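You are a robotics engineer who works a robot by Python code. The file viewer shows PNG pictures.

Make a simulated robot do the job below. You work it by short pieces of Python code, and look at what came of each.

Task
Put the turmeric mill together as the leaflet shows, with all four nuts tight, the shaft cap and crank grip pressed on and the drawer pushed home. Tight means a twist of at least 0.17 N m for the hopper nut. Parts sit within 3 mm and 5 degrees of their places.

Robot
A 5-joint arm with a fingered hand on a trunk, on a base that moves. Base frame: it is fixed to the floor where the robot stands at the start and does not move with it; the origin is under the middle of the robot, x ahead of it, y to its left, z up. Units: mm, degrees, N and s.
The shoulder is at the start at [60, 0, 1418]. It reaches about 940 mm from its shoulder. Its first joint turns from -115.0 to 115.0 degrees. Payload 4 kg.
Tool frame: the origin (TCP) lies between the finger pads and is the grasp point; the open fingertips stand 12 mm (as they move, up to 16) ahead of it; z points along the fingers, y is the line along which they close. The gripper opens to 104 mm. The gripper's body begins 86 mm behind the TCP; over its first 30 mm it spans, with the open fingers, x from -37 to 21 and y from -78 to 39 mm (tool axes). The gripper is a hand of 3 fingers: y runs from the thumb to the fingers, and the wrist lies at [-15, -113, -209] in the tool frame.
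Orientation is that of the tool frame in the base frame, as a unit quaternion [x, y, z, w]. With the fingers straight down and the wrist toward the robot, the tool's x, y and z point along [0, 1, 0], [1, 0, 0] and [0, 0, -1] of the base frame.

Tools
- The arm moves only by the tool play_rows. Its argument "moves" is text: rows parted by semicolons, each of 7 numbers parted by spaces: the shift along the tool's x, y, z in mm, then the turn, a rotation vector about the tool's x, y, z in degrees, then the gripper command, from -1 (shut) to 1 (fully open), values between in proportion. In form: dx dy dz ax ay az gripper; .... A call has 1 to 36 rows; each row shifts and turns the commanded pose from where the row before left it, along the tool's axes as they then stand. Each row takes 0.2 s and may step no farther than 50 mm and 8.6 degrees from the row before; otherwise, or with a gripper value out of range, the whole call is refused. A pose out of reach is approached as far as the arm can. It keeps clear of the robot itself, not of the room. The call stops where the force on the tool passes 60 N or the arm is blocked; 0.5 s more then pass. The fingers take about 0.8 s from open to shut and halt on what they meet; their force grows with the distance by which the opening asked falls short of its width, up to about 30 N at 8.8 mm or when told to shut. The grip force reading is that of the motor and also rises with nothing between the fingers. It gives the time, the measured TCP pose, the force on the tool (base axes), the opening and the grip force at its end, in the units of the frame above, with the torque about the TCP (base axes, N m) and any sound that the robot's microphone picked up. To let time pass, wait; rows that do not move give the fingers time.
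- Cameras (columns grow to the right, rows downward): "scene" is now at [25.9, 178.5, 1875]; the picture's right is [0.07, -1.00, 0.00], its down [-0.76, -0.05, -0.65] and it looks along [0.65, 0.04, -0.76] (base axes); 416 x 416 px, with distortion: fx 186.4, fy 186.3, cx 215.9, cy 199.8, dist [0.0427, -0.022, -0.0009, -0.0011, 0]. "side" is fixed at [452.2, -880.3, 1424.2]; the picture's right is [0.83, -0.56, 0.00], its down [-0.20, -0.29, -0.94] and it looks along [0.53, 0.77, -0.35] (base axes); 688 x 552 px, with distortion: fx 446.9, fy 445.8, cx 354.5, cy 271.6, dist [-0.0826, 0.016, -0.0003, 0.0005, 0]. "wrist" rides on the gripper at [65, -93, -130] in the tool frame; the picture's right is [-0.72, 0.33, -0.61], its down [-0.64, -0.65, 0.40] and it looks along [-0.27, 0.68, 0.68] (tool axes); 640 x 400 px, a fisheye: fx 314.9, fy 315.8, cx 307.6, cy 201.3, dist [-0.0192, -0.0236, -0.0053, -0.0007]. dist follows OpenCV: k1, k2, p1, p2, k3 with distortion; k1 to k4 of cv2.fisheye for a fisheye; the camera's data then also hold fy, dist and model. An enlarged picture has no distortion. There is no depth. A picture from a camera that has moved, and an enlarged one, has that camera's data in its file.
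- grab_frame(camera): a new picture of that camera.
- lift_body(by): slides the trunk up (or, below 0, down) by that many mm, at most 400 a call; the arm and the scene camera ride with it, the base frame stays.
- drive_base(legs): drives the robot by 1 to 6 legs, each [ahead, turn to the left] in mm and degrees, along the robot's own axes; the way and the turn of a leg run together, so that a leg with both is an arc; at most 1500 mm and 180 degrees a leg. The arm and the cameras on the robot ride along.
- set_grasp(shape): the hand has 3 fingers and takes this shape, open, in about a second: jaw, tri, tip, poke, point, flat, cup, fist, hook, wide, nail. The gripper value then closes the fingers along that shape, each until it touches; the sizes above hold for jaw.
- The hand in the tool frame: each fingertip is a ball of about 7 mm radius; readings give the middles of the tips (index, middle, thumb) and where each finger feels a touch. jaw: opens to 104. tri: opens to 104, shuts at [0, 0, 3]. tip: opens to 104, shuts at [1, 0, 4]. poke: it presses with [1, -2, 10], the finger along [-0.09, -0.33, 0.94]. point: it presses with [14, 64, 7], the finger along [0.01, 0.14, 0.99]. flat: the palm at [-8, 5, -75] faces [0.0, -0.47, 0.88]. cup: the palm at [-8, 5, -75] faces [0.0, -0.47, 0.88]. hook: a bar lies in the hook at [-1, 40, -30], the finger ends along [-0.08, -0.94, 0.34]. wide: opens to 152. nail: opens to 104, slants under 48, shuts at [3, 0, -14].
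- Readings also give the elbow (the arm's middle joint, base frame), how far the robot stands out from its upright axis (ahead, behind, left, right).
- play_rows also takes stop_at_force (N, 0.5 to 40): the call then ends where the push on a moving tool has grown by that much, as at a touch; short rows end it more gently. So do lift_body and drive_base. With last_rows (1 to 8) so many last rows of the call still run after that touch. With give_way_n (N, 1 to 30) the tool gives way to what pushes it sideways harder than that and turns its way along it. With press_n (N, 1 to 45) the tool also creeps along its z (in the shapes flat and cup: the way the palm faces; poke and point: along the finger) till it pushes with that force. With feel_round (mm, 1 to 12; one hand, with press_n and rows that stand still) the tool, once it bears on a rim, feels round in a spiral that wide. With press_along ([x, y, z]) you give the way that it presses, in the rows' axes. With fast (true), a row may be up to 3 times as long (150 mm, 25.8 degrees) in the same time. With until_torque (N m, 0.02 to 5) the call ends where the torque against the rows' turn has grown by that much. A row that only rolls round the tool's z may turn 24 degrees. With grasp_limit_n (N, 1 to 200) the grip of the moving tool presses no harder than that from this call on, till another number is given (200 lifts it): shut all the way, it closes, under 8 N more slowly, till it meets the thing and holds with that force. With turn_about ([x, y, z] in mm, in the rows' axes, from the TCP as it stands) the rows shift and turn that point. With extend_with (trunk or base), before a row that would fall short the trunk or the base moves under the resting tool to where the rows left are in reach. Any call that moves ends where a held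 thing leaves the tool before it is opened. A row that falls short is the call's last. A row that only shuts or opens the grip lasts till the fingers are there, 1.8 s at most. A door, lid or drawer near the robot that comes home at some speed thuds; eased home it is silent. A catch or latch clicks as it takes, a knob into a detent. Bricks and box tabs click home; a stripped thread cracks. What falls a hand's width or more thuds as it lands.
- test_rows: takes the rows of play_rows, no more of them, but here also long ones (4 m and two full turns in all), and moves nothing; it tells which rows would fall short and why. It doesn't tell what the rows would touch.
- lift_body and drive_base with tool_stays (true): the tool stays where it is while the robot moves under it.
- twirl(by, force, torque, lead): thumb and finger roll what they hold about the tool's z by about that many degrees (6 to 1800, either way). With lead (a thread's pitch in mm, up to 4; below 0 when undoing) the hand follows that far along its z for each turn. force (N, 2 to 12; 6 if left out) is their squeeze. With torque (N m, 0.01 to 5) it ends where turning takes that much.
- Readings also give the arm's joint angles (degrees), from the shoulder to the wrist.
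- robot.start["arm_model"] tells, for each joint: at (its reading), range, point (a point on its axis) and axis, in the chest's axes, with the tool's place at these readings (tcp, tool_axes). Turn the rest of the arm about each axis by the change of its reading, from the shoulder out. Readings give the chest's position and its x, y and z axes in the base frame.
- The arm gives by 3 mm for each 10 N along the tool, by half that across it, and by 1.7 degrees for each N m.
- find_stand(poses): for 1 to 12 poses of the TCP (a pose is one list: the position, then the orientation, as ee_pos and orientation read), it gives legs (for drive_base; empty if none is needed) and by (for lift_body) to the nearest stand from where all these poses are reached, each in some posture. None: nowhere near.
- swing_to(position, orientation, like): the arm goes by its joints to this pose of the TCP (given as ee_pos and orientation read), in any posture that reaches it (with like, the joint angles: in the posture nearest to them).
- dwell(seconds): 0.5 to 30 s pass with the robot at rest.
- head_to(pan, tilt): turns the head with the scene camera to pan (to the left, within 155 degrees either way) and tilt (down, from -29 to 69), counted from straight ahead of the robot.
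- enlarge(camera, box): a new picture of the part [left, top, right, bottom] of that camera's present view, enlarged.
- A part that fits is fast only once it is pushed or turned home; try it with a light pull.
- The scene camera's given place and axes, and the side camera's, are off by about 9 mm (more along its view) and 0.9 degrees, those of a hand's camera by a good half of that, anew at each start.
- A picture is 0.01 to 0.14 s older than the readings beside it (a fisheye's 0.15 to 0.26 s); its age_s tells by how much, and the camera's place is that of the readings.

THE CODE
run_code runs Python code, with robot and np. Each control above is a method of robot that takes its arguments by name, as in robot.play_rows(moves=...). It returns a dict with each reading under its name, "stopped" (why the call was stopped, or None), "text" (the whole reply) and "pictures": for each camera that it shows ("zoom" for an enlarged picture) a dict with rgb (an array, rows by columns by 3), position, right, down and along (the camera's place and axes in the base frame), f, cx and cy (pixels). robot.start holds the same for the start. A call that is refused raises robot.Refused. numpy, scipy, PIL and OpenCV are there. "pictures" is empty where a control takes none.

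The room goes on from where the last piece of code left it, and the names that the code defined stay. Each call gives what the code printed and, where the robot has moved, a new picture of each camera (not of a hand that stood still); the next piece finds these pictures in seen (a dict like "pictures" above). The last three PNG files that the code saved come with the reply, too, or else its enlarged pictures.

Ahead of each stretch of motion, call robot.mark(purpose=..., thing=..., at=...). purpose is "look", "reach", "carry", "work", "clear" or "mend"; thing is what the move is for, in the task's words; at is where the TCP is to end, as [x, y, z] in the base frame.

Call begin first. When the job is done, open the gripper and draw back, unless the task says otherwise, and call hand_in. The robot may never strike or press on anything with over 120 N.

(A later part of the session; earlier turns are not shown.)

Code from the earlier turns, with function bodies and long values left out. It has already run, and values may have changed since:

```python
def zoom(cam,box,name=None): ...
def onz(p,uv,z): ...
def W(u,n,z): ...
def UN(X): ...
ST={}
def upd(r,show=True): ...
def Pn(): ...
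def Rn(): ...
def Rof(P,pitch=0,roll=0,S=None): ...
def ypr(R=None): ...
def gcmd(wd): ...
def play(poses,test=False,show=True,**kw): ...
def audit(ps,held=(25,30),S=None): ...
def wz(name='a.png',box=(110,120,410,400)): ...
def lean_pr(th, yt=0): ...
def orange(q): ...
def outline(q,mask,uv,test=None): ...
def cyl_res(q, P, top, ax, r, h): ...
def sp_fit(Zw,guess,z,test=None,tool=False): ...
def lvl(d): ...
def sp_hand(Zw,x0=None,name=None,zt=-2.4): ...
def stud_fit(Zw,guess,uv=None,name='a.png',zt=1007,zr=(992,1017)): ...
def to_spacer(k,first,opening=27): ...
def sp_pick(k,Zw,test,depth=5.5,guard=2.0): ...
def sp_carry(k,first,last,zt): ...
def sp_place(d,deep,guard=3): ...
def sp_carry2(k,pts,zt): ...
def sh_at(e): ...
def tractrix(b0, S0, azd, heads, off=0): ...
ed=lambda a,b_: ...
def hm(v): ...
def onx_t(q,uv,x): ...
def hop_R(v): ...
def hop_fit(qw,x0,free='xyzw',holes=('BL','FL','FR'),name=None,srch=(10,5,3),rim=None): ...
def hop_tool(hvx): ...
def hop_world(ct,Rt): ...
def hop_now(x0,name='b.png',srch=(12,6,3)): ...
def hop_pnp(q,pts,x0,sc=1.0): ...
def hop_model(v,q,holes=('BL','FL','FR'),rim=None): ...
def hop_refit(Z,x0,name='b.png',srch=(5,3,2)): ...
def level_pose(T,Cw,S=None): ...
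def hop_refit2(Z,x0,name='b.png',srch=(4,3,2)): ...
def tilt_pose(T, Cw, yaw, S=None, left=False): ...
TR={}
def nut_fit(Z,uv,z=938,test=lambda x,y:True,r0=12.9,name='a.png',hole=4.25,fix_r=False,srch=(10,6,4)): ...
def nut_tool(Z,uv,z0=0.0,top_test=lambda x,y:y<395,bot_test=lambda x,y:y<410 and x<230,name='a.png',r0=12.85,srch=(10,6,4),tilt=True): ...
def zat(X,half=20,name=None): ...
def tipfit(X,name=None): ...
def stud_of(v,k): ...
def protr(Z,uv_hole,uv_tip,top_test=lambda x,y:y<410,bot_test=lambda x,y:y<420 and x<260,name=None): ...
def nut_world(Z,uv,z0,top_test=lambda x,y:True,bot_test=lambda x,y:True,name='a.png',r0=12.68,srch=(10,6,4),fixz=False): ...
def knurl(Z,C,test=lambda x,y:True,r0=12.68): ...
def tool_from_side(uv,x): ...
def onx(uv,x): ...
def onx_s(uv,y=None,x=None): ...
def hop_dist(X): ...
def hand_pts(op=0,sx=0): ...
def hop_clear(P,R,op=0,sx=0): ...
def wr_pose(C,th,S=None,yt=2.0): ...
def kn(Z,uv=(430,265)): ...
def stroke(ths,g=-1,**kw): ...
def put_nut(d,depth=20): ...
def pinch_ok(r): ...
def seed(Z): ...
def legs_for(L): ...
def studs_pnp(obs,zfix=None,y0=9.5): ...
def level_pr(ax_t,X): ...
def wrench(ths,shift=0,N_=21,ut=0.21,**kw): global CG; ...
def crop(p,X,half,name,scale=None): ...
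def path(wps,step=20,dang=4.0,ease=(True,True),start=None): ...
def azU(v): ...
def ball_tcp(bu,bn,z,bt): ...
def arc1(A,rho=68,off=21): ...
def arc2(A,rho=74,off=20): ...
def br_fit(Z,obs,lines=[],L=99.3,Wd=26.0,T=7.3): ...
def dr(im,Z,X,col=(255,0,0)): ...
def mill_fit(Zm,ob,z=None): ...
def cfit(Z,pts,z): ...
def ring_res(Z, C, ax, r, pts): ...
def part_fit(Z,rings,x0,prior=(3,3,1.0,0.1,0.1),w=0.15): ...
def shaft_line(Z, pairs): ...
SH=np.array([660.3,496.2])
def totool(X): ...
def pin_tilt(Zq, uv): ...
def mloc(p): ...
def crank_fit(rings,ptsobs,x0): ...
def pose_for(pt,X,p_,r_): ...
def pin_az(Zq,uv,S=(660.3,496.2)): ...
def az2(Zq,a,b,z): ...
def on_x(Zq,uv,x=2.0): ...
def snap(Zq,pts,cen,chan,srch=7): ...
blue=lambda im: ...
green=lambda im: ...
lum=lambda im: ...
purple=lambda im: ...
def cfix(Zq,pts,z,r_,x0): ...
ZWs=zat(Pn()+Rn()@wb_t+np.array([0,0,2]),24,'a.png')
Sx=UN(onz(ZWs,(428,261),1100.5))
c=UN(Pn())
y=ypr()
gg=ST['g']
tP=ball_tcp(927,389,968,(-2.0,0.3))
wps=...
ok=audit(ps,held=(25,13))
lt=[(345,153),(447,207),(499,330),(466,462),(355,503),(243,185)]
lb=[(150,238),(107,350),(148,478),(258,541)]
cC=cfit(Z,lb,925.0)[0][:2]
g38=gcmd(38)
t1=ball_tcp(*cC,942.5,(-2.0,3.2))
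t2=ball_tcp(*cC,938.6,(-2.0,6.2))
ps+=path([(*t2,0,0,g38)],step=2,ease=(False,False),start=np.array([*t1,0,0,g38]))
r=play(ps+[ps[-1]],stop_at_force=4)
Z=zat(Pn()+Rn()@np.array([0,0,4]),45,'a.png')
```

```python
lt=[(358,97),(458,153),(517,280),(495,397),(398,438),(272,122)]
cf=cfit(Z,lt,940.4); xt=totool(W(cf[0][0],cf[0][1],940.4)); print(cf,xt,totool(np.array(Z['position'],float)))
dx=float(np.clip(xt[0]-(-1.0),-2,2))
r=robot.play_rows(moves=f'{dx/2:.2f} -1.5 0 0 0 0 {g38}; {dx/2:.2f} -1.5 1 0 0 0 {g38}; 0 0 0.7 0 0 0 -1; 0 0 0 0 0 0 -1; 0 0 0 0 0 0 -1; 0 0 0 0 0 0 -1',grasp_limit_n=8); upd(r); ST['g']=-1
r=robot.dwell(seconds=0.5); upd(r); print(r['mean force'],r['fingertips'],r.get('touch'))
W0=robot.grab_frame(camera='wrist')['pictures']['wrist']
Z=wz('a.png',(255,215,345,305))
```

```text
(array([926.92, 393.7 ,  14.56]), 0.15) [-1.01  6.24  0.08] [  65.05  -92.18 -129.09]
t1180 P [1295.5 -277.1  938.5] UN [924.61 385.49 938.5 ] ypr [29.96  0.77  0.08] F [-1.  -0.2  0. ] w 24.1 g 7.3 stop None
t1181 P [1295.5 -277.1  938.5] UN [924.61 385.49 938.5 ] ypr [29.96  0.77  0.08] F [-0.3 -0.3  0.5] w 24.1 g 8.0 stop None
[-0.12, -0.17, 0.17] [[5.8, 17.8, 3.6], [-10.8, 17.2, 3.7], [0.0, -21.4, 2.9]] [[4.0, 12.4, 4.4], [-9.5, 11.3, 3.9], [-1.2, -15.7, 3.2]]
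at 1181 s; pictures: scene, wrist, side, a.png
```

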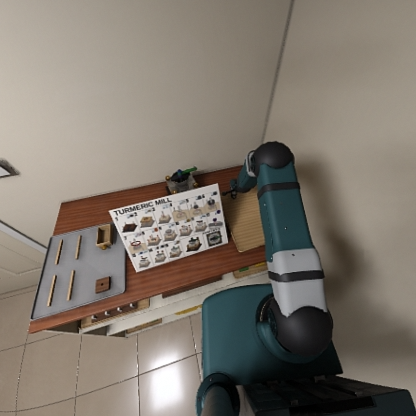

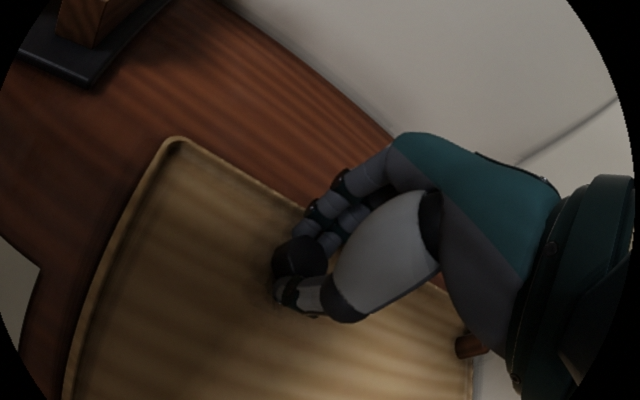

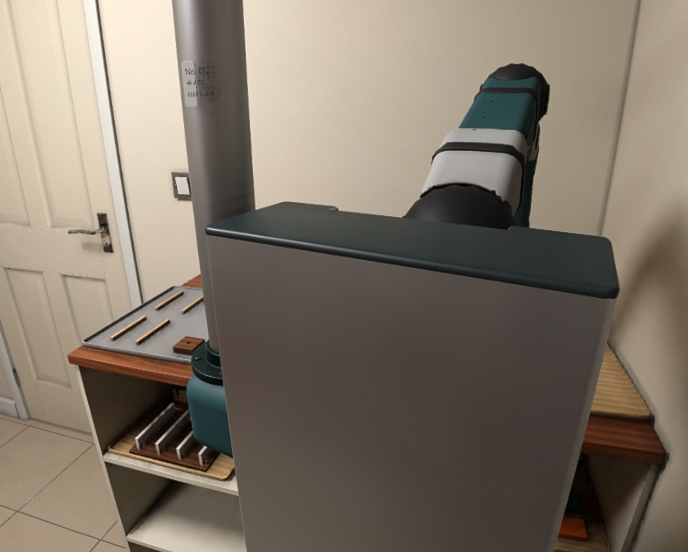

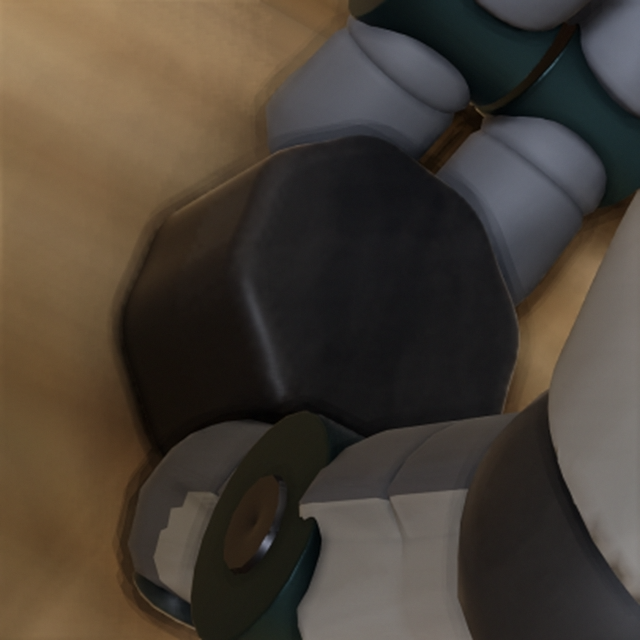

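```python
ZC0=Z; PC0=(Pn().copy(),Rn().copy())
lt0=[(365,137),(468,198),(519,335),(277,152)]; lb0=[(163,218),(122,327),(162,455)]
x,(Cc,axc),fun=part_fit(Z,[(14.7,0,lt0),(14.75,15.4,lb0)],np.array([-1,0,-1.9,0,-0.013]),prior=(3,3,0.7,0.01,0.01)); print(x.round(2),fun.round(2),totool(np.array(Z['position'],float)))
c=UN(Pn())
robot.mark(purpose='carry',thing='black shaft cap',at=[float(v) for v in W(*SH,1105)])
SH=np.array([662.0,497.3])
tS=UN(pose_for(np.array([-1.2,0.5,13.8]),W(*SH,1109),0.7,0)); print(tS)
ps0=path([(c[0],c[1],952,0.7,0,-1),(c[0]-1,c[1]+3,972,0.7,0,-1)],step=9,ease=(True,False))
wps=[(918,402,1010,0.7,0,-1),(880,440,1075,0.7,0,-1),(790,480,1120,0.7,0,-1),(tS[0]+40,tS[1]-2,1127,0.7,0,-1),(*tS,0.7,0,-1)]
ps=ps0+path(wps,step=22,ease=(False,True),start=np.array([c[0]-1,c[1]+3,972,0.7,0,-1]))
print(len(ps)); ok=audit(ps,held=(25,15))
if ok:
    r=play(ps+[ps[-1]]*2); print(r['fingertips'],r.get('touch'))
    r=robot.dwell(seconds=0.5); upd(r)
    W0=robot.grab_frame(camera='wrist')['pictures']['wrist']
    Z=wz('a.png',(255,215,345,305)); Zh=zat(W(662,497,1088),26,'b.png'); Zs=zoom('scene',(175,166,185,177),'c.png')
```

```text
[-0.57  2.71 -1.49 -0.   -0.01] [-0.42  0.23 -0.09  0.13  0.13 -0.02 -0.11] [  65.66  -92.43 -129.2 ]
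[ 660.95  496.41 1122.79]
23
rows 23 leaflet gap 34 cam at [ 911.62  411.23 1028.98] D 526..629 wall 38
t1186 P [1205.3   -4.5 1121. ] UN [ 659.81  496.52 1121.  ] ypr [52.34  0.69  0.19] F [ 0.9 -0.2  0.1] w 22.9 g 5.5 stop None
[[5.8, 17.8, 3.6], [-10.8, 17.2, 3.7], [0.0, -21.4, 2.9]] [[3.8, 12.8, 4.1], [-9.5, 11.8, 3.4], [-1.4, -14.8, 3.3]]
t1186 P [1205.3   -4.5 1121.1] UN [ 659.81  496.52 1121.1 ] ypr [52.34  0.69  0.19] F [-0.5  0.9 -0.8] w 22.9 g 5.3 stop None
at 1186 s; pictures: scene, wrist, side, a.png, b.png, c.png
```

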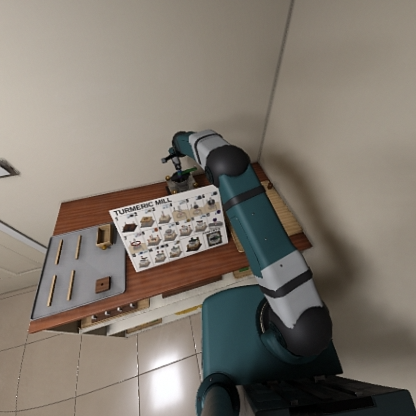

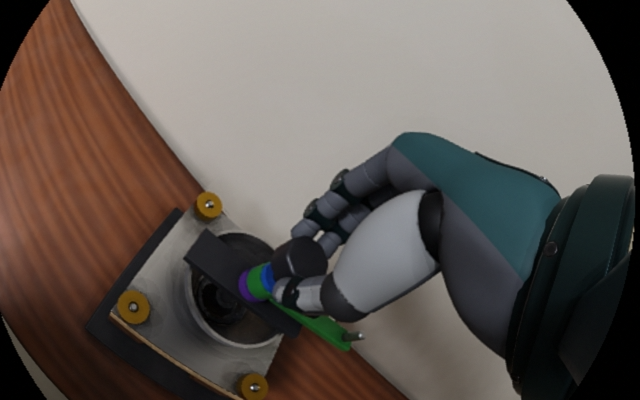

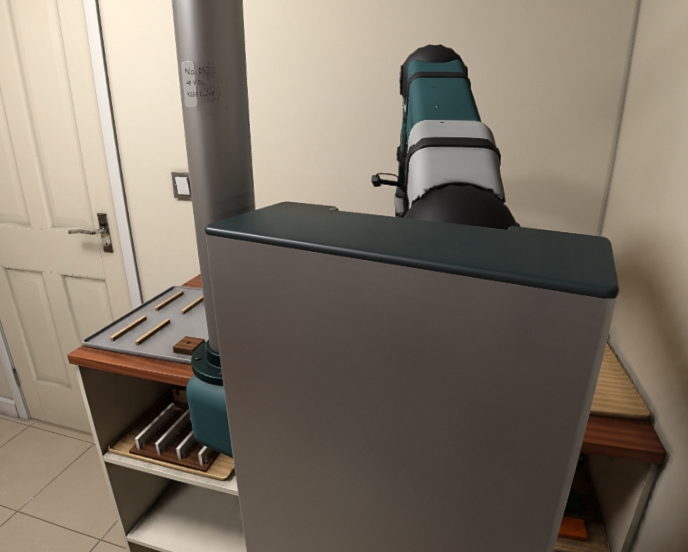

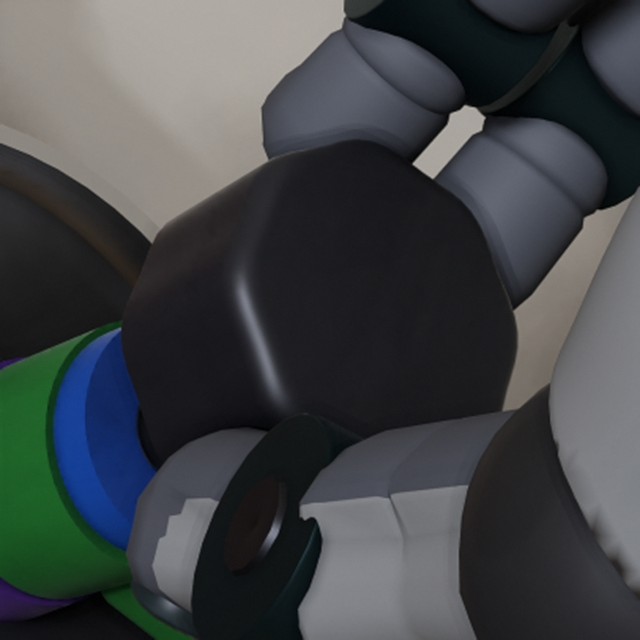

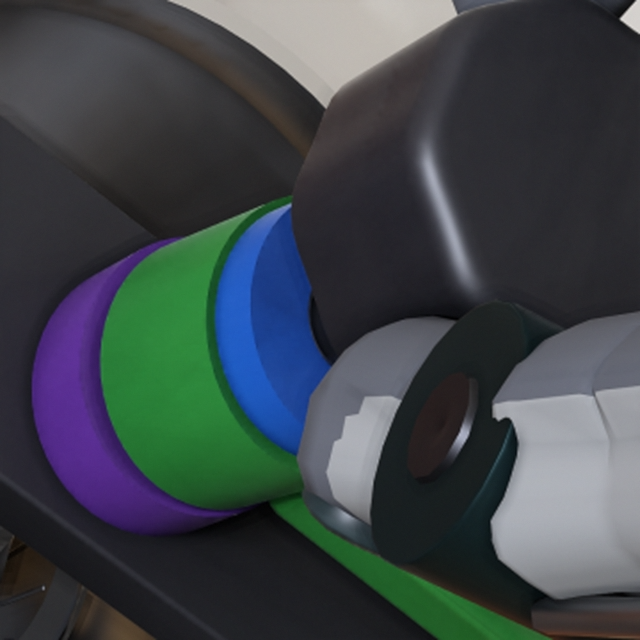

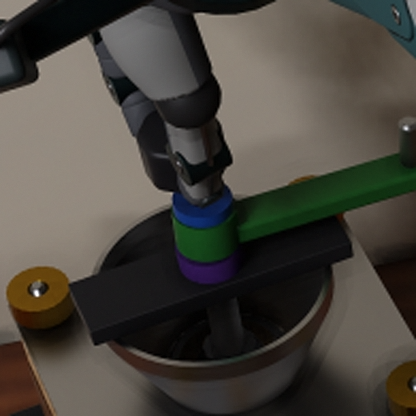

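```python
ZC1=Z
lt1=[(363,140),(465,202),(517,338),(275,155)]; lb1=[(163,224),(122,332),(160,460)]
x,(Cc,axc),fun=part_fit(Z,[(14.7,0,lt1),(14.75,15.4,lb1)],np.array([-1,1.5,-1.5,0,-0.013]),prior=(3,3,0.7,0.015,0.015)); Bc=Cc+axc*15.7
print(x.round(2),fun.round(2),totool(np.array(Z['position'],float)),'bottom',UN(Bc))
wtp=snap(Zh,[(278,215),(257,255),(250,305),(258,355),(280,402),(298,422)],(360,310),lum,5)
wbt=snap(Zh,[(250,228),(227,265),(217,320),(226,370),(250,415),(285,448)],(330,330),blue)
pb=snap(Zh,[(70,292),(42,330),(32,385),(42,440),(70,490),(110,524),(155,535)],(150,390),purple)
print('bushing',cfit(Zh,pb,1060),cfix(Zh,pb,1060,11.95,[662,497]))
for z in (1090.3,1091.3): print('washer top',z,cfit(Zh,wtp,z),cfix(Zh,wtp,z,10.3,[662,497]),'bottom',cfix(Zh,wbt,z-4.7,10.3,[662,497]))
# scene camera: left edges
for nm,uv,z in (('cap left',(143,170),UN(Bc)[2]+3),('washer left',(173,212),1089),('washer right',(231,205),1089)):
    print(nm,UN(onz(Zs,uv,z)).round(1))
```

```text
[-1.41  2.39 -1.79 -0.01 -0.  ] [-0.25  0.2  -0.05  0.17  0.04 -0.09  0.07] [  65.28  -93.59 -130.1 ] bottom [ 660.87  499.28 1107.22]
bushing (array([662.07, 499.01,  12.  ]), 0.01) (array([662.04, 498.95]), 0.02)
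washer top 1090.3 (array([664.23, 500.29,  11.06]), 0.03) (array([663.61, 499.64]), 0.12) bottom (array([663.25, 499.39]), 0.14)
washer top 1091.3 (array([663.92, 499.6 ,  10.99]), 0.03) (array([663.36, 499.01]), 0.11) bottom (array([663.  , 498.78]), 0.13)
cap left [ 660.9  498.9 1110.2]
washer left [ 668.2  496.9 1089. ]
washer right [ 689.6  494.3 1089. ]
at 1186 s; pictures: none, as the robot has not moved
```

```python
c=UN(Pn()); y=ypr(); tg=c[:2]+np.array([2.7,-0.3]); zc0=c[2]; zb0=UN(Bc)[2]
s0=np.array([*tg,c[2]-2.5,0.7,0,-1])
ps=path([tuple(s0)],step=2,ease=(False,False))+path([(*tg,c[2]-17,0.7,0,-1)],step=1.3,ease=(False,False),start=s0)
r=play(ps+[ps[-1]],stop_at_force=2.5,grasp_limit_n=12); print(r['fingertips'],r.get('touch'),r.get('heard'))
r=robot.dwell(seconds=0.5); upd(r); print(r['mean force'],r['torque'],'down by',zc0-Pn()[2],'bottom z',zb0-(zc0-Pn()[2]))
W0=robot.grab_frame(camera='wrist')['pictures']['wrist']
Z=wz('a.png',(255,215,345,305)); Zh=zat(W(662,497,1088),26,'b.png'); Zs=zoom('scene',(175,166,185,177),'c.png')
```

```text
t1190 P [1206.7   -5.1 1105.7] UN [ 661.18  497.18 1105.7 ] ypr [52.09  0.73  0.01] F [ 0.8 -0.1  1.5] w 22.8 g 8.9 stop None
[[5.8, 17.8, 3.6], [-10.8, 17.2, 3.7], [0.5, -19.6, 3.3]] [[4.1, 13.5, 4.2], [-10.4, 12.7, 4.5], [-1.4, -14.9, 3.4]] None
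t1190 P [1206.7   -5.4 1105.7] UN [ 661.41  496.98 1105.7 ] ypr [52.09  0.73  0.01] F [0.4 0.5 0.4] w 22.8 g 8.1 stop None
[0.19, 0.1, 0.61] [-0.03, -0.03, -0.02] down by 15.399999999999864 bottom z 1091.817240982483
at 1190 s; pictures: scene, wrist, side, a.png, b.png, c.png
```

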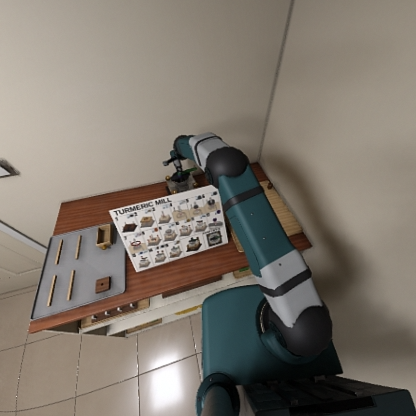

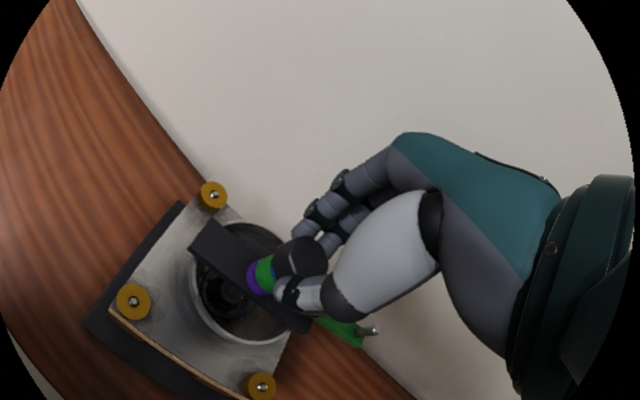

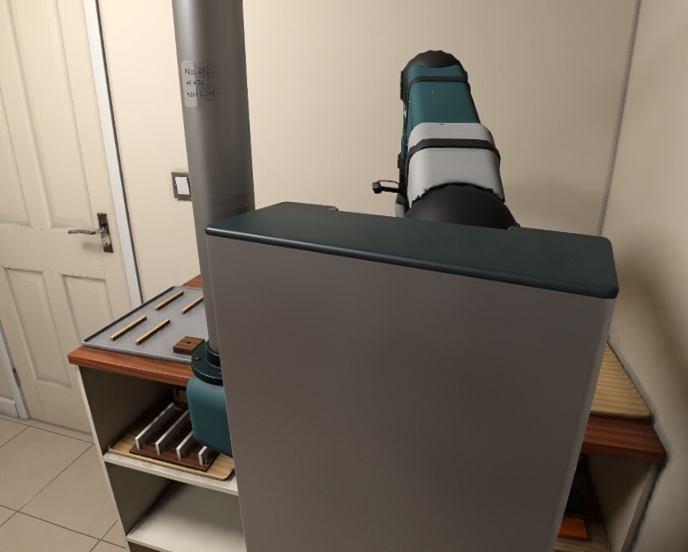

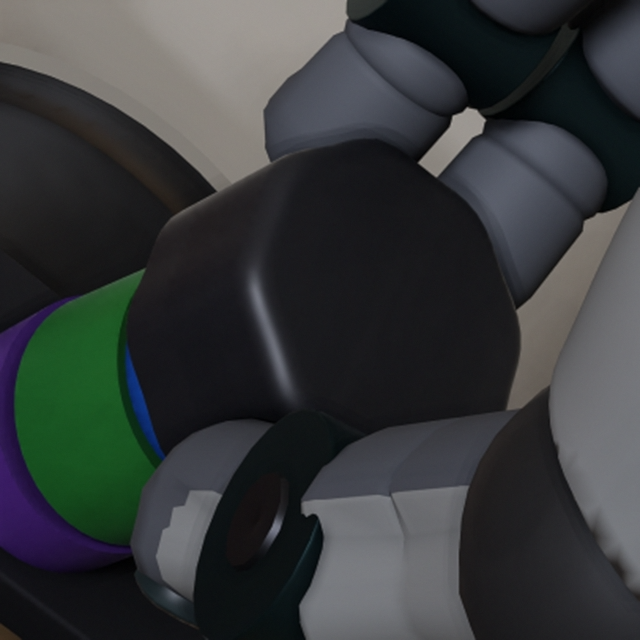

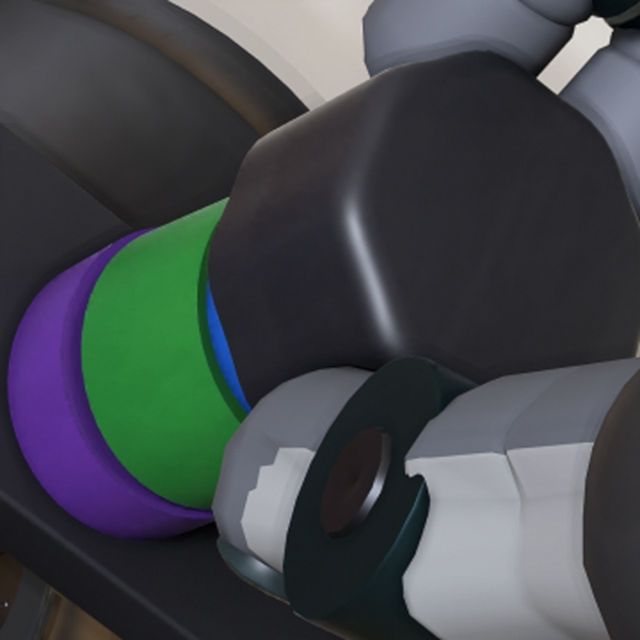

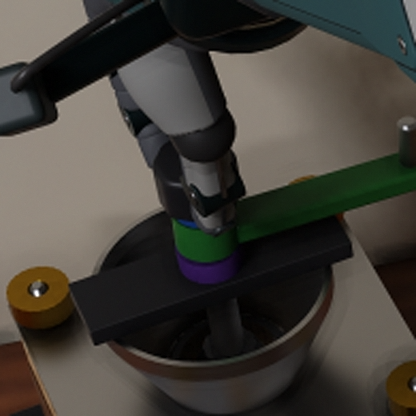

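```python
robot.mark(purpose='work',thing='black shaft cap (press home)',at=[float(v) for v in Pn()-np.array([0,0,3])])
z0=Pn()[2]
r=robot.play_rows(moves='0 0 0 0 0 0 -1; 0 0 0 0 0 0 -1',grasp_limit_n=22); upd(r)
r=robot.play_rows(moves='; '.join(['0 0 0 0 0 0 -1']*6),press_n=14); upd(r); print(r['text'])
W0=robot.grab_frame(camera='wrist')['pictures']['wrist']
Z=wz('a.png',(255,215,345,305)); Zs=zoom('scene',(175,166,185,177),'c.png')
```

```text
t1191 P [1206.9   -5.5 1105.7] UN [ 661.61  497.07 1105.7 ] ypr [52.09  0.73  0.01] F [ 0.9 -0.1  1.5] w 21.1 g 15.3 stop None
t1192 P [1207.    -6.1 1103.7] UN [ 662.13  496.75 1103.7 ] ypr [52.    1.24 -0.1 ] F [-1.2  0.2 12.2] w 19.8 g 22.4 stop None
time_s: 1192.1
ee_pos: [1207.0, -6.1, 1103.7]
orientation: [0.325, 0.946, 0.01, 0.004]
wrist_force: [-1.2, 0.2, 12.2]
mean force: [-0.31, 0.07, 8.81]
torque: [-0.03, -0.05, 0.01]
width: 19.8
grasp_force: 22.4
shape: jaw
fingertips: [[5.4, 15.9, 3.9], [-10.9, 16.1, 3.6], [0.2, -19.4, 3.0]]
touch: [[4.7, 12.7, 3.9], [-9.4, 12.3, 3.3], [-0.4, -15.8, 2.9]]
joint angles: [-23.1, 56.5, 0.0, 64.2, 0.0, 21.2, -0.1]
elbow: [947.3, -362.9, 1458.2]
joints allow a turn about the tool's z of: [0.0, 0.0]
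trunk travel left (down, up): [-815.0, 175.0]
robot x, y, heading: [709.1, -626.9, 29.0]
stands out: [796.0, 286.0, 342.0, 326.0]
chest position: [708.7, -632.4, 1302.6]
chest axes: [[0.8747, 0.4847, 0.0012], [-0.4847, 0.8747, 0.0002], [-0.0009, -0.0008, 1.0]]
head pan, tilt: [-5.0, 51.9]
heard: snap
at 1192 s; pictures: scene, wrist, side, a.png, c.png
```

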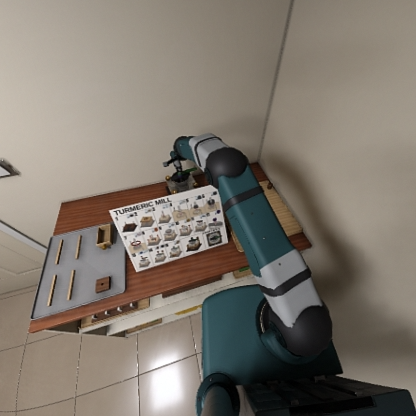

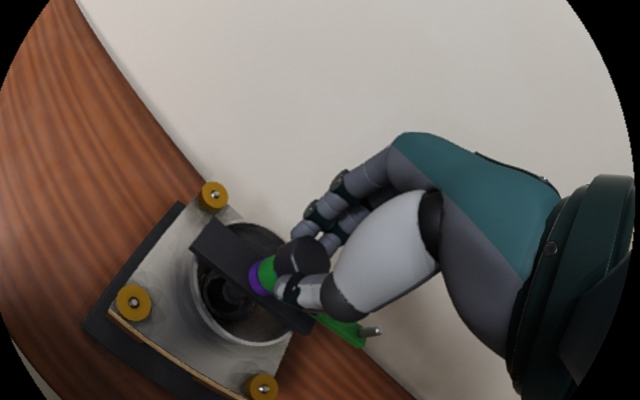

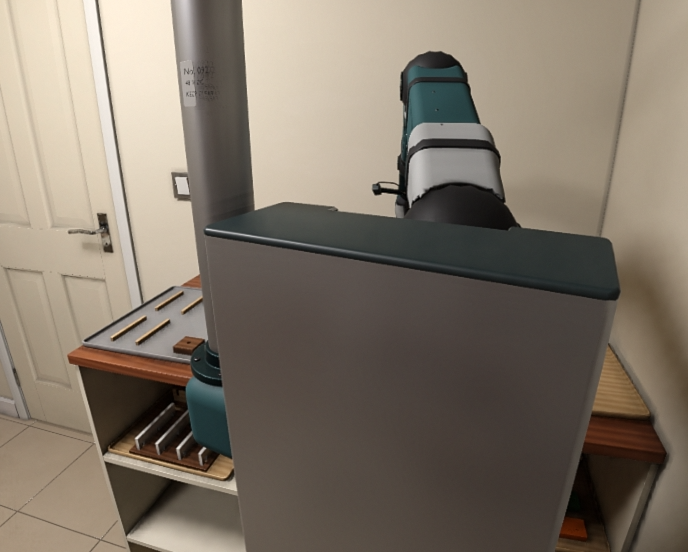

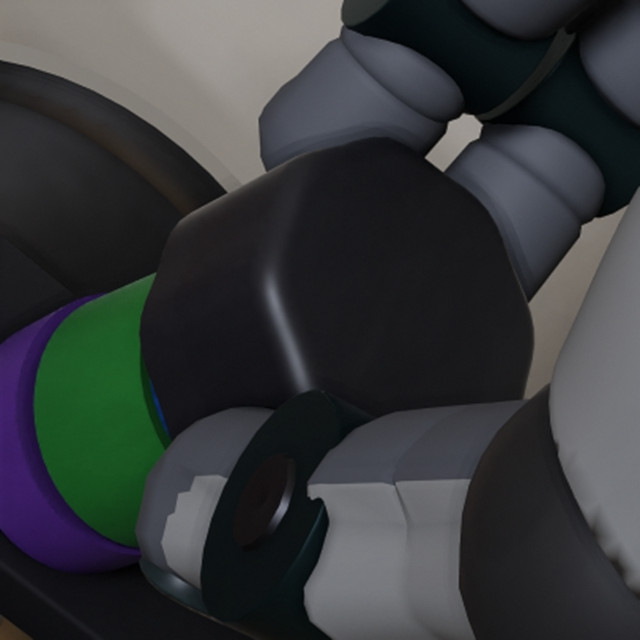

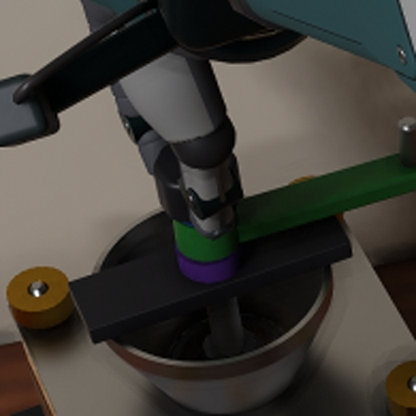

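```python
robot.mark(purpose='work',thing='black shaft cap (light pull to check)',at=[float(v) for v in Pn()+np.array([0,0,3])])
r=robot.play_rows(moves='0 0 -2 0 0 0 -1; 0 0 -2 0 0 0 -1; 0 0 0 0 0 0 -1; 0 0 0 0 0 0 -1; 0 0 0 0 0 0 -1',grasp_limit_n=15); upd(r); print(r['mean force'])
zu=Pn()[2]
r=robot.play_rows(moves='; '.join(['0 0 -0.7 0 0 0 -1']*4+['0 0 0 0 0 0 -1']*3),stop_at_force=3.5); upd(r); print(r.get('mean force'),r.get('heard'))
r=robot.dwell(seconds=0.5); upd(r); print(r['mean force'],Pn()[2]-zu,r.get('heard'))
W0=robot.grab_frame(camera='wrist')['pictures']['wrist']
Z=wz('a.png',(255,215,345,305)); Zs=zoom('scene',(175,166,185,177),'c.png')
```

```text
t1193 P [1207.5   -5.9 1104.2] UN [ 662.31  497.26 1104.2 ] ypr [51.95  1.13 -0.16] F [-0.1 -0.9  9.1] w 19.9 g 15.4 stop None
[-0.41, 0.19, 7.92]
t1195 P [1207.4   -6.9 1104.1] UN [ 663.    496.53 1104.1 ] ypr [52.18  0.94  0.13] F [0.2 0.6 5.1] w 19.5 g 14.7 stop None
[-0.27, 0.01, 4.87] None
t1195 P [1207.4   -6.8 1104.1] UN [ 662.92  496.59 1104.1 ] ypr [52.18  0.94  0.13] F [-0.7 -0.1  5.2] w 19.5 g 14.9 stop None
[-0.28, -0.01, 4.75] -0.10000000000013642 None
at 1195 s; pictures: scene, wrist, side, a.png, c.png
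```

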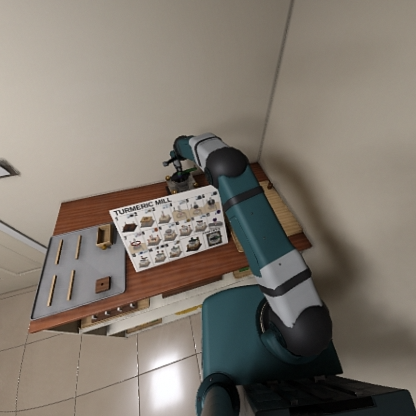

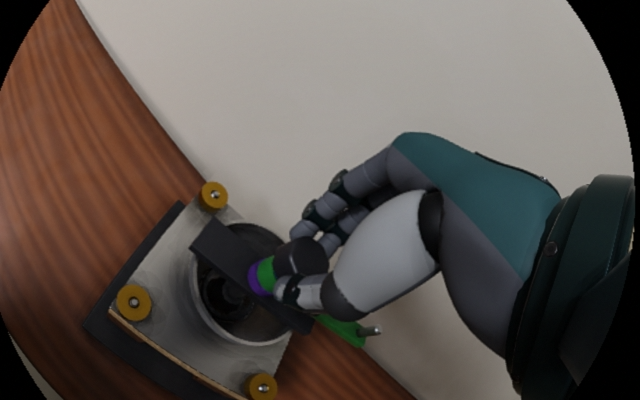

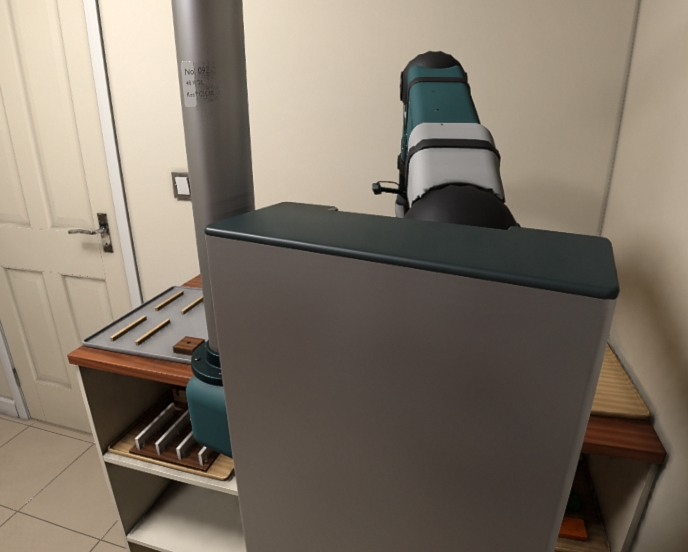

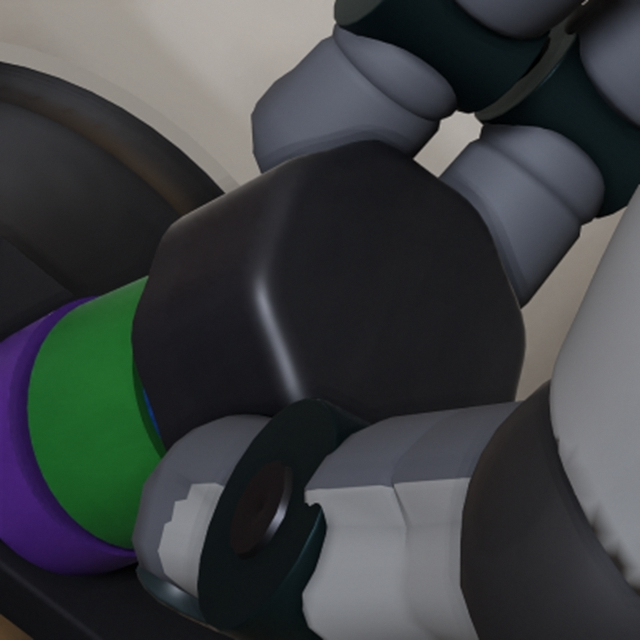

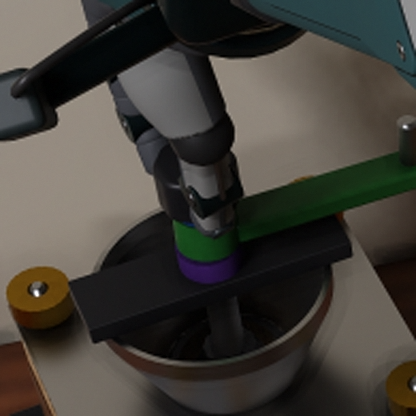

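```python
r=robot.play_rows(moves='; '.join(['0 0 -1.5 0 0 0 -1']*5+['0 0 0 0 0 0 -1']*4)); upd(r); print(r.get('mean force'),r.get('heard'),Pn()[2]-zu)
W0=robot.grab_frame(camera='wrist')['pictures']['wrist']
Z=wz('a.png',(255,215,345,305)); Zs=zoom('scene',(175,166,185,177),'c.png')
```

```text
t1197 P [1206.4   -5.6 1108.6] UN [ 661.36  496.63 1108.6 ] ypr [52.04  0.62 -0.05] F [-0.2 -0.7 -1.4] w 19.6 g 14.6 stop None
[0.13, 0.07, -2.14] None 4.399999999999864
at 1197 s; pictures: scene, wrist, side, a.png, c.png
```

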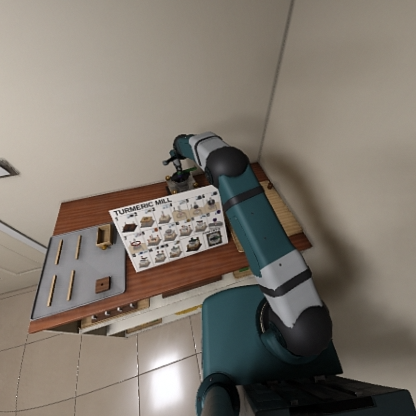

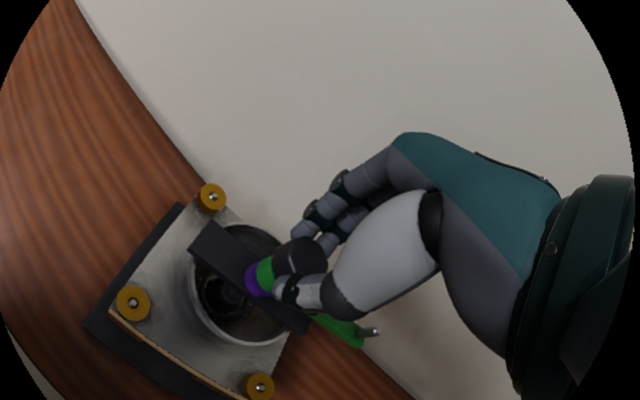

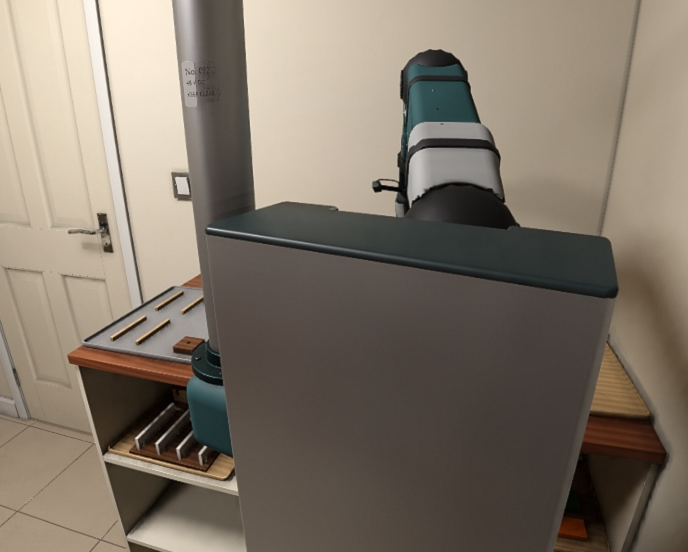

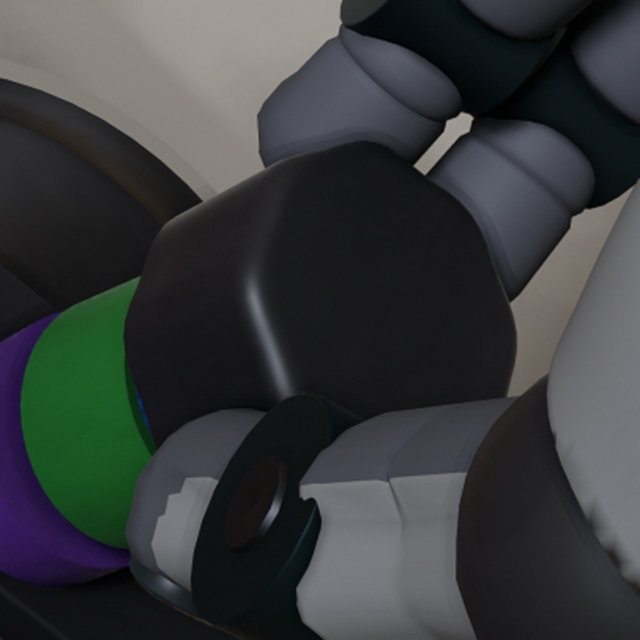

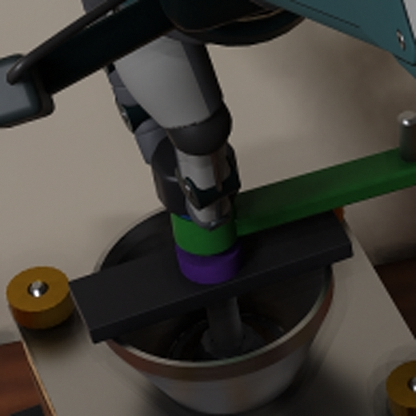

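```python
r=robot.play_rows(moves='; '.join(['0 0 1.5 0 0 0 -1']*4+['0 0 0 0 0 0 -1']*3),grasp_limit_n=10); upd(r); print(r.get('mean force'),r.get('heard'),Pn()[2]-zu)
robot.mark(purpose='clear',thing='black shaft cap',at=[float(v) for v in Pn()+np.array([0,0,25])])
g40=gcmd(42)
r=robot.play_rows(moves=f'0 0 -1 0 0 0 {g40}; 0 0 -1 0 0 0 {g40}; 0 0 0 0 0 0 {g40}'); upd(r); ST['g']=g40; print(r.get('touch'))
W0=robot.grab_frame(camera='wrist')['pictures']['wrist']
Z=wz('a.png',(240,215,345,320)); Zs=zoom('scene',(175,166,185,177),'c.png')
q=TR['grip2']
gb=[(188,200),(172,225),(172,258),(186,295),(205,320)]
print('grip base',cfit(q,gb,924.7),cfix(q,gb,924.7,12.6,[1148,383]))
q=TR['grip']; gb=[(178,378),(173,400),(185,437),(215,475),(260,510),(305,530),(340,528)]
print('grip base',cfit(q,gb,924.7), UN(q['position']))
```

```text
t1199 P [1206.    -7.2 1103.9] UN [ 662.3   495.27 1103.9 ] ypr [52.09  0.73  0.01] F [-0.6  0.7  2.1] w 22.5 g 6.6 stop None
[0.06, 0.23, 1.3] None -0.2999999999999545
t1200 P [1205.9   -6.7 1104.4] UN [ 661.86  495.53 1104.4 ] ypr [52.04  0.62 -0.05] F [ 0.1  0.3 -0.8] w 42.6 g 0.0 stop None
None
grip base (array([1139.68,  385.6 ,   12.17]), 0.21) (array([1140.23,  385.67]), 0.28)
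grip base (array([1143.19,  373.1 ,   12.38]), 0.18) [ 974.27  171.95 1088.2 ]
at 1200 s; pictures: scene, wrist, side, a.png, c.png
```

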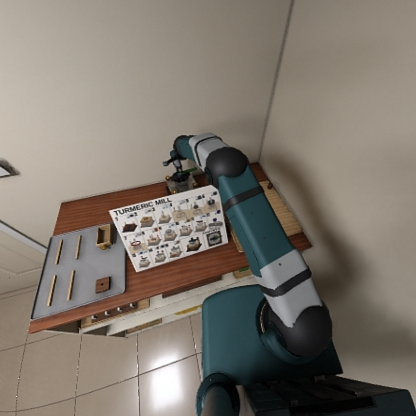

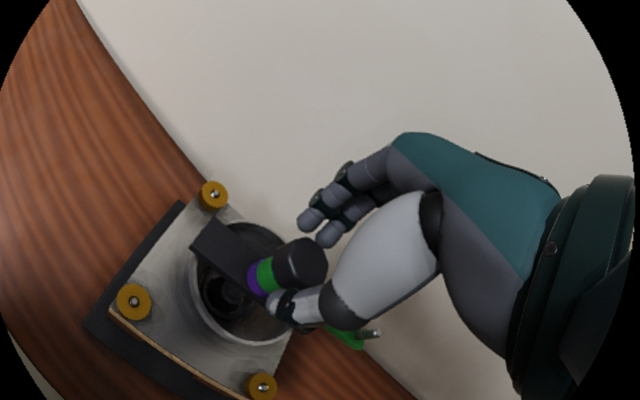

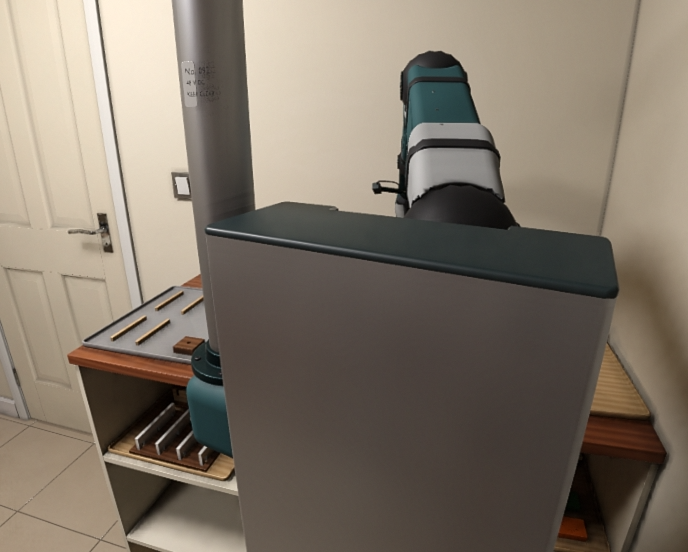

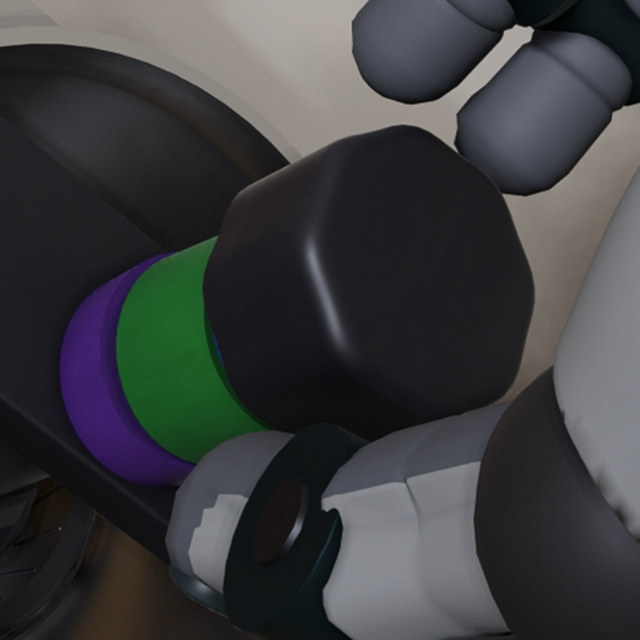

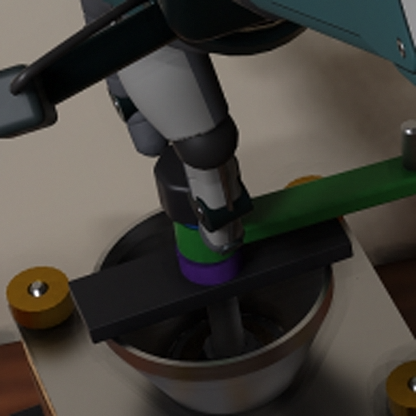

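```python
pl,rl=lean_pr(-15); print(pl,rl)
c=UN(Pn()); gg=ST['g']; g38=gcmd(38)
GPj=np.array([-1.8,0.8,3.6])
tP=UN(pose_for(GPj,W(1141,383,980),pl,rl)); print(tP, azU(Rof(W(*tP),pl,rl)[:,1]))
wps=[(c[0],c[1],1116,0.5,0,gg),(c[0]+8,c[1],1128,0.3,0,gg),(720,492,1133,0,-1,gg),(850,470,1115,0.3,-7,g38),(1000,425,1060,1.5,-17,g38),(1105,392,1005,pl,rl,g38),(*tP,pl,rl,g38)]
ps=path(wps[:2],step=11,ease=(True,False))+path(wps[2:],step=28,dang=4,ease=(False,True),start=np.array(wps[1]))
print(len(ps)); ok=audit(ps,held=(25,13))
Pg=pose_for(GPj,W(1143,383,943),pl,rl); audit([(Pg,Rof(Pg,pl,rl),g38)],held=(13,13))
R=Rof(Pg,pl,rl)
for nm,pt in dict(midtip=(-18,33,4),knuckle=(-22,60,-35),knuckle2=(-24,62,-60),body=(-37,39,-86),body2=(-37,39,-116),wrist=(-60,-113,-209)).items(): print(nm,UN(Pg+R@np.array(pt)).round(0))
if ok:
    robot.mark(purpose='reach',thing='brown crank grip',at=[float(v) for v in Pg])
    r=play(ps+[ps[-1]]*3)
    W0=robot.grab_frame(camera='wrist')['pictures']['wrist']
    Z=zat(W(1145,385,942),50,'a.png')
    Zs=zoom('scene',(166,160,198,190),'c.png')
```

```text
2.5181382027340873 -24.000941204229612
[1138.24  382.6   983.01] 81.591670198986
24
rows 24 leaflet gap 69 cam at [ 936.68  445.54 1087.42] D 564..628 wall 39
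rows 1 leaflet gap 214 cam at [1140.24  382.61  946.01] D 591..591 wall 46
midtip [1163.  412.  947.]
knuckle [1161.  440.  986.]
knuckle2 [1157.  443. 1010.]
body [1159.  419. 1039.]
body2 [1152.  420. 1068.]
wrist [1127.  270. 1163.]
t1206 P [1436.  -438.1  984.7] UN [1138.29  385.69  984.7 ] ypr [ 13.71   2.61 -23.97] F [0.3 0.2 0.2] w 39.7 g 0.1 stop None
at 1206 s; pictures: scene, wrist, side, a.png, c.png
```

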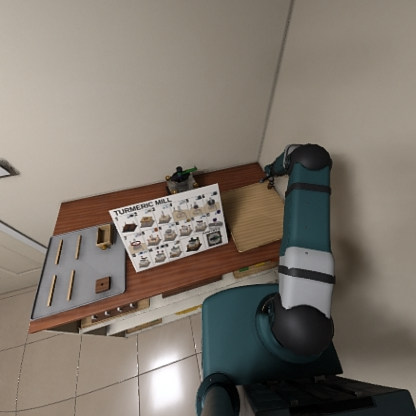

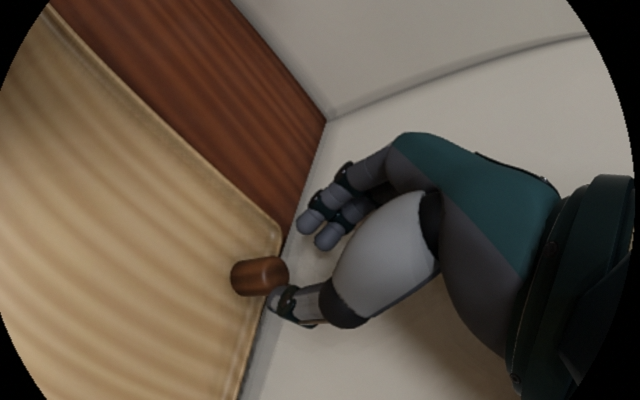

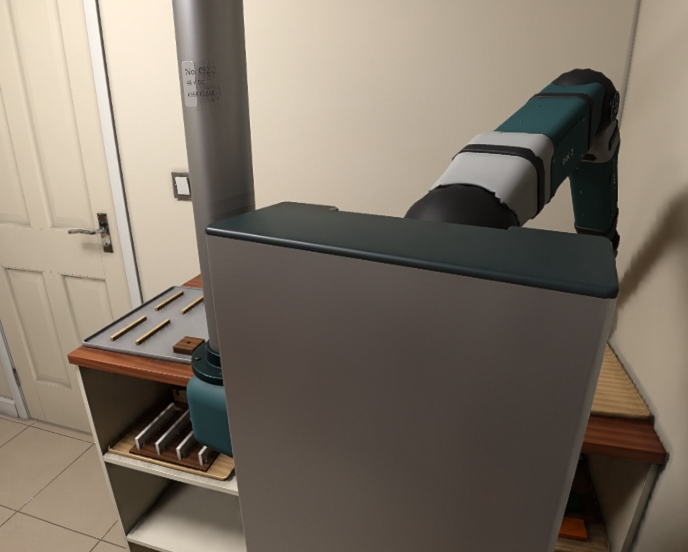

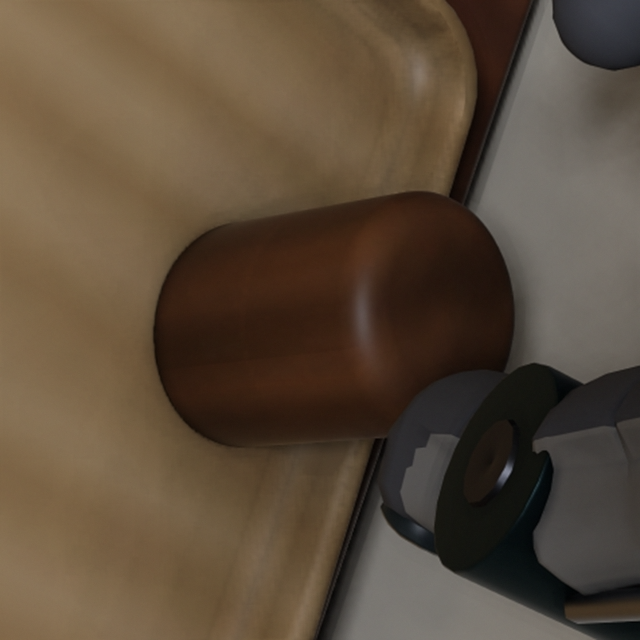

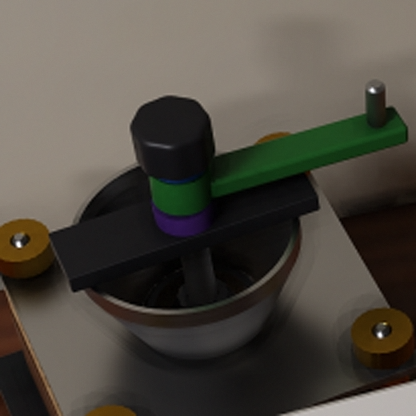

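```python
ZG0=Z
red=lambda im: im[...,1]
gb=snap(Z,[(205,233),(178,260),(160,297),(154,340),(162,385),(183,420),(212,442)],(240,338),red,5)
cg=cfit(Z,gb,924.9); print('base',cg)
gt=snap(Z,[(420,191),(455,202),(488,232),(508,272),(515,320),(511,358)],(420,310),red,5)
for z in (950,952,954,956): print(z,cfit(Z,gt,z))
print('rim',[UN(onz(Z,uv,932.6)).round(1) for uv in [(455,120),(345,480),(440,20),(468,120)]])
print('table edge',[UN(onz(Z,uv,921)).round(1) for uv in [(525,10),(462,185),(318,620)]],'wall',[UN(onz(W0,uv,921)).round(1) for uv in [(325,122)]])
```

```text
base (array([1148.36,  384.99,   12.41]), 0.02)
950 (array([1153.42,  388.33,   12.89]), 0.12)
952 (array([1151.69,  387.18,   12.71]), 0.12)
954 (array([1149.95,  386.04,   12.53]), 0.12)
956 (array([1148.21,  384.89,   12.34]), 0.12)
rim [array([1161.3,  421.6,  932.6]), array([1164. ,  374.3,  932.6]), array([1153.3,  431.8,  932.6]), array([1163.4,  422.9,  932.6])]
table edge [array([1176.4,  453.1,  921. ]), array([1175.9,  422.6,  921. ]), array([1176.9,  363.5,  921. ])] wall [array([1173.6,  599.4,  921. ])]
at 1206 s; pictures: none, as the robot has not moved
```

```python
Pg=pose_for(GPj,W(1148.2,385.0,945.5),pl,rl); t=UN(Pg); print(t)
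gg=ST['g']
ps=path([(t[0],t[1],t[2]+24,pl,rl,gg),(*t,pl,rl,gg)],step=6)
r=play(ps+[ps[-1]],stop_at_force=4); print(r.get('touch'))
if not r['stopped']:
    r=robot.play_rows(moves='0 0 0 0 0 0 -1; 0 0 0 0 0 0 -1; 0 0 0 0 0 0 -1; 0 0 0 0 0 0 -1',grasp_limit_n=7); upd(r); ST['g']=-1
    r=robot.dwell(seconds=0.5); upd(r); print(r['mean force'],r['fingertips'],r.get('touch'))
W0=robot.grab_frame(camera='wrist')['pictures']['wrist']
Z=wz('a.png',(245,210,345,310))
```

```text
[1145.44  384.62  948.51]
t1208 P [1441.  -445.8  948.5] UN [1147.38  384.4   948.5 ] ypr [ 13.01   2.41 -24.61] F [-0.8 -0.7 -0.1] w 39.7 g 0.1 stop None
None
t1210 P [1440.9 -445.7  948.6] UN [1147.24  384.39  948.6 ] ypr [ 13.13   2.49 -24.48] F [ 0.7 -0.1  0.5] w 19.4 g 4.5 stop None
t1211 P [1441.  -445.7  948.7] UN [1147.31  384.47  948.7 ] ypr [ 13.13   2.49 -24.48] F [ 0.8 -0.2  0.1] w 19.4 g 4.5 stop None
[0.26, -0.04, -0.07] [[6.4, 18.0, 4.0], [-10.7, 13.7, 2.7], [0.3, -16.9, 3.3]] [[6.3, 13.2, 3.8], [-7.8, 9.9, 3.3], [0.4, -10.7, 3.1]]
at 1211 s; pictures: scene, wrist, side, a.png
```

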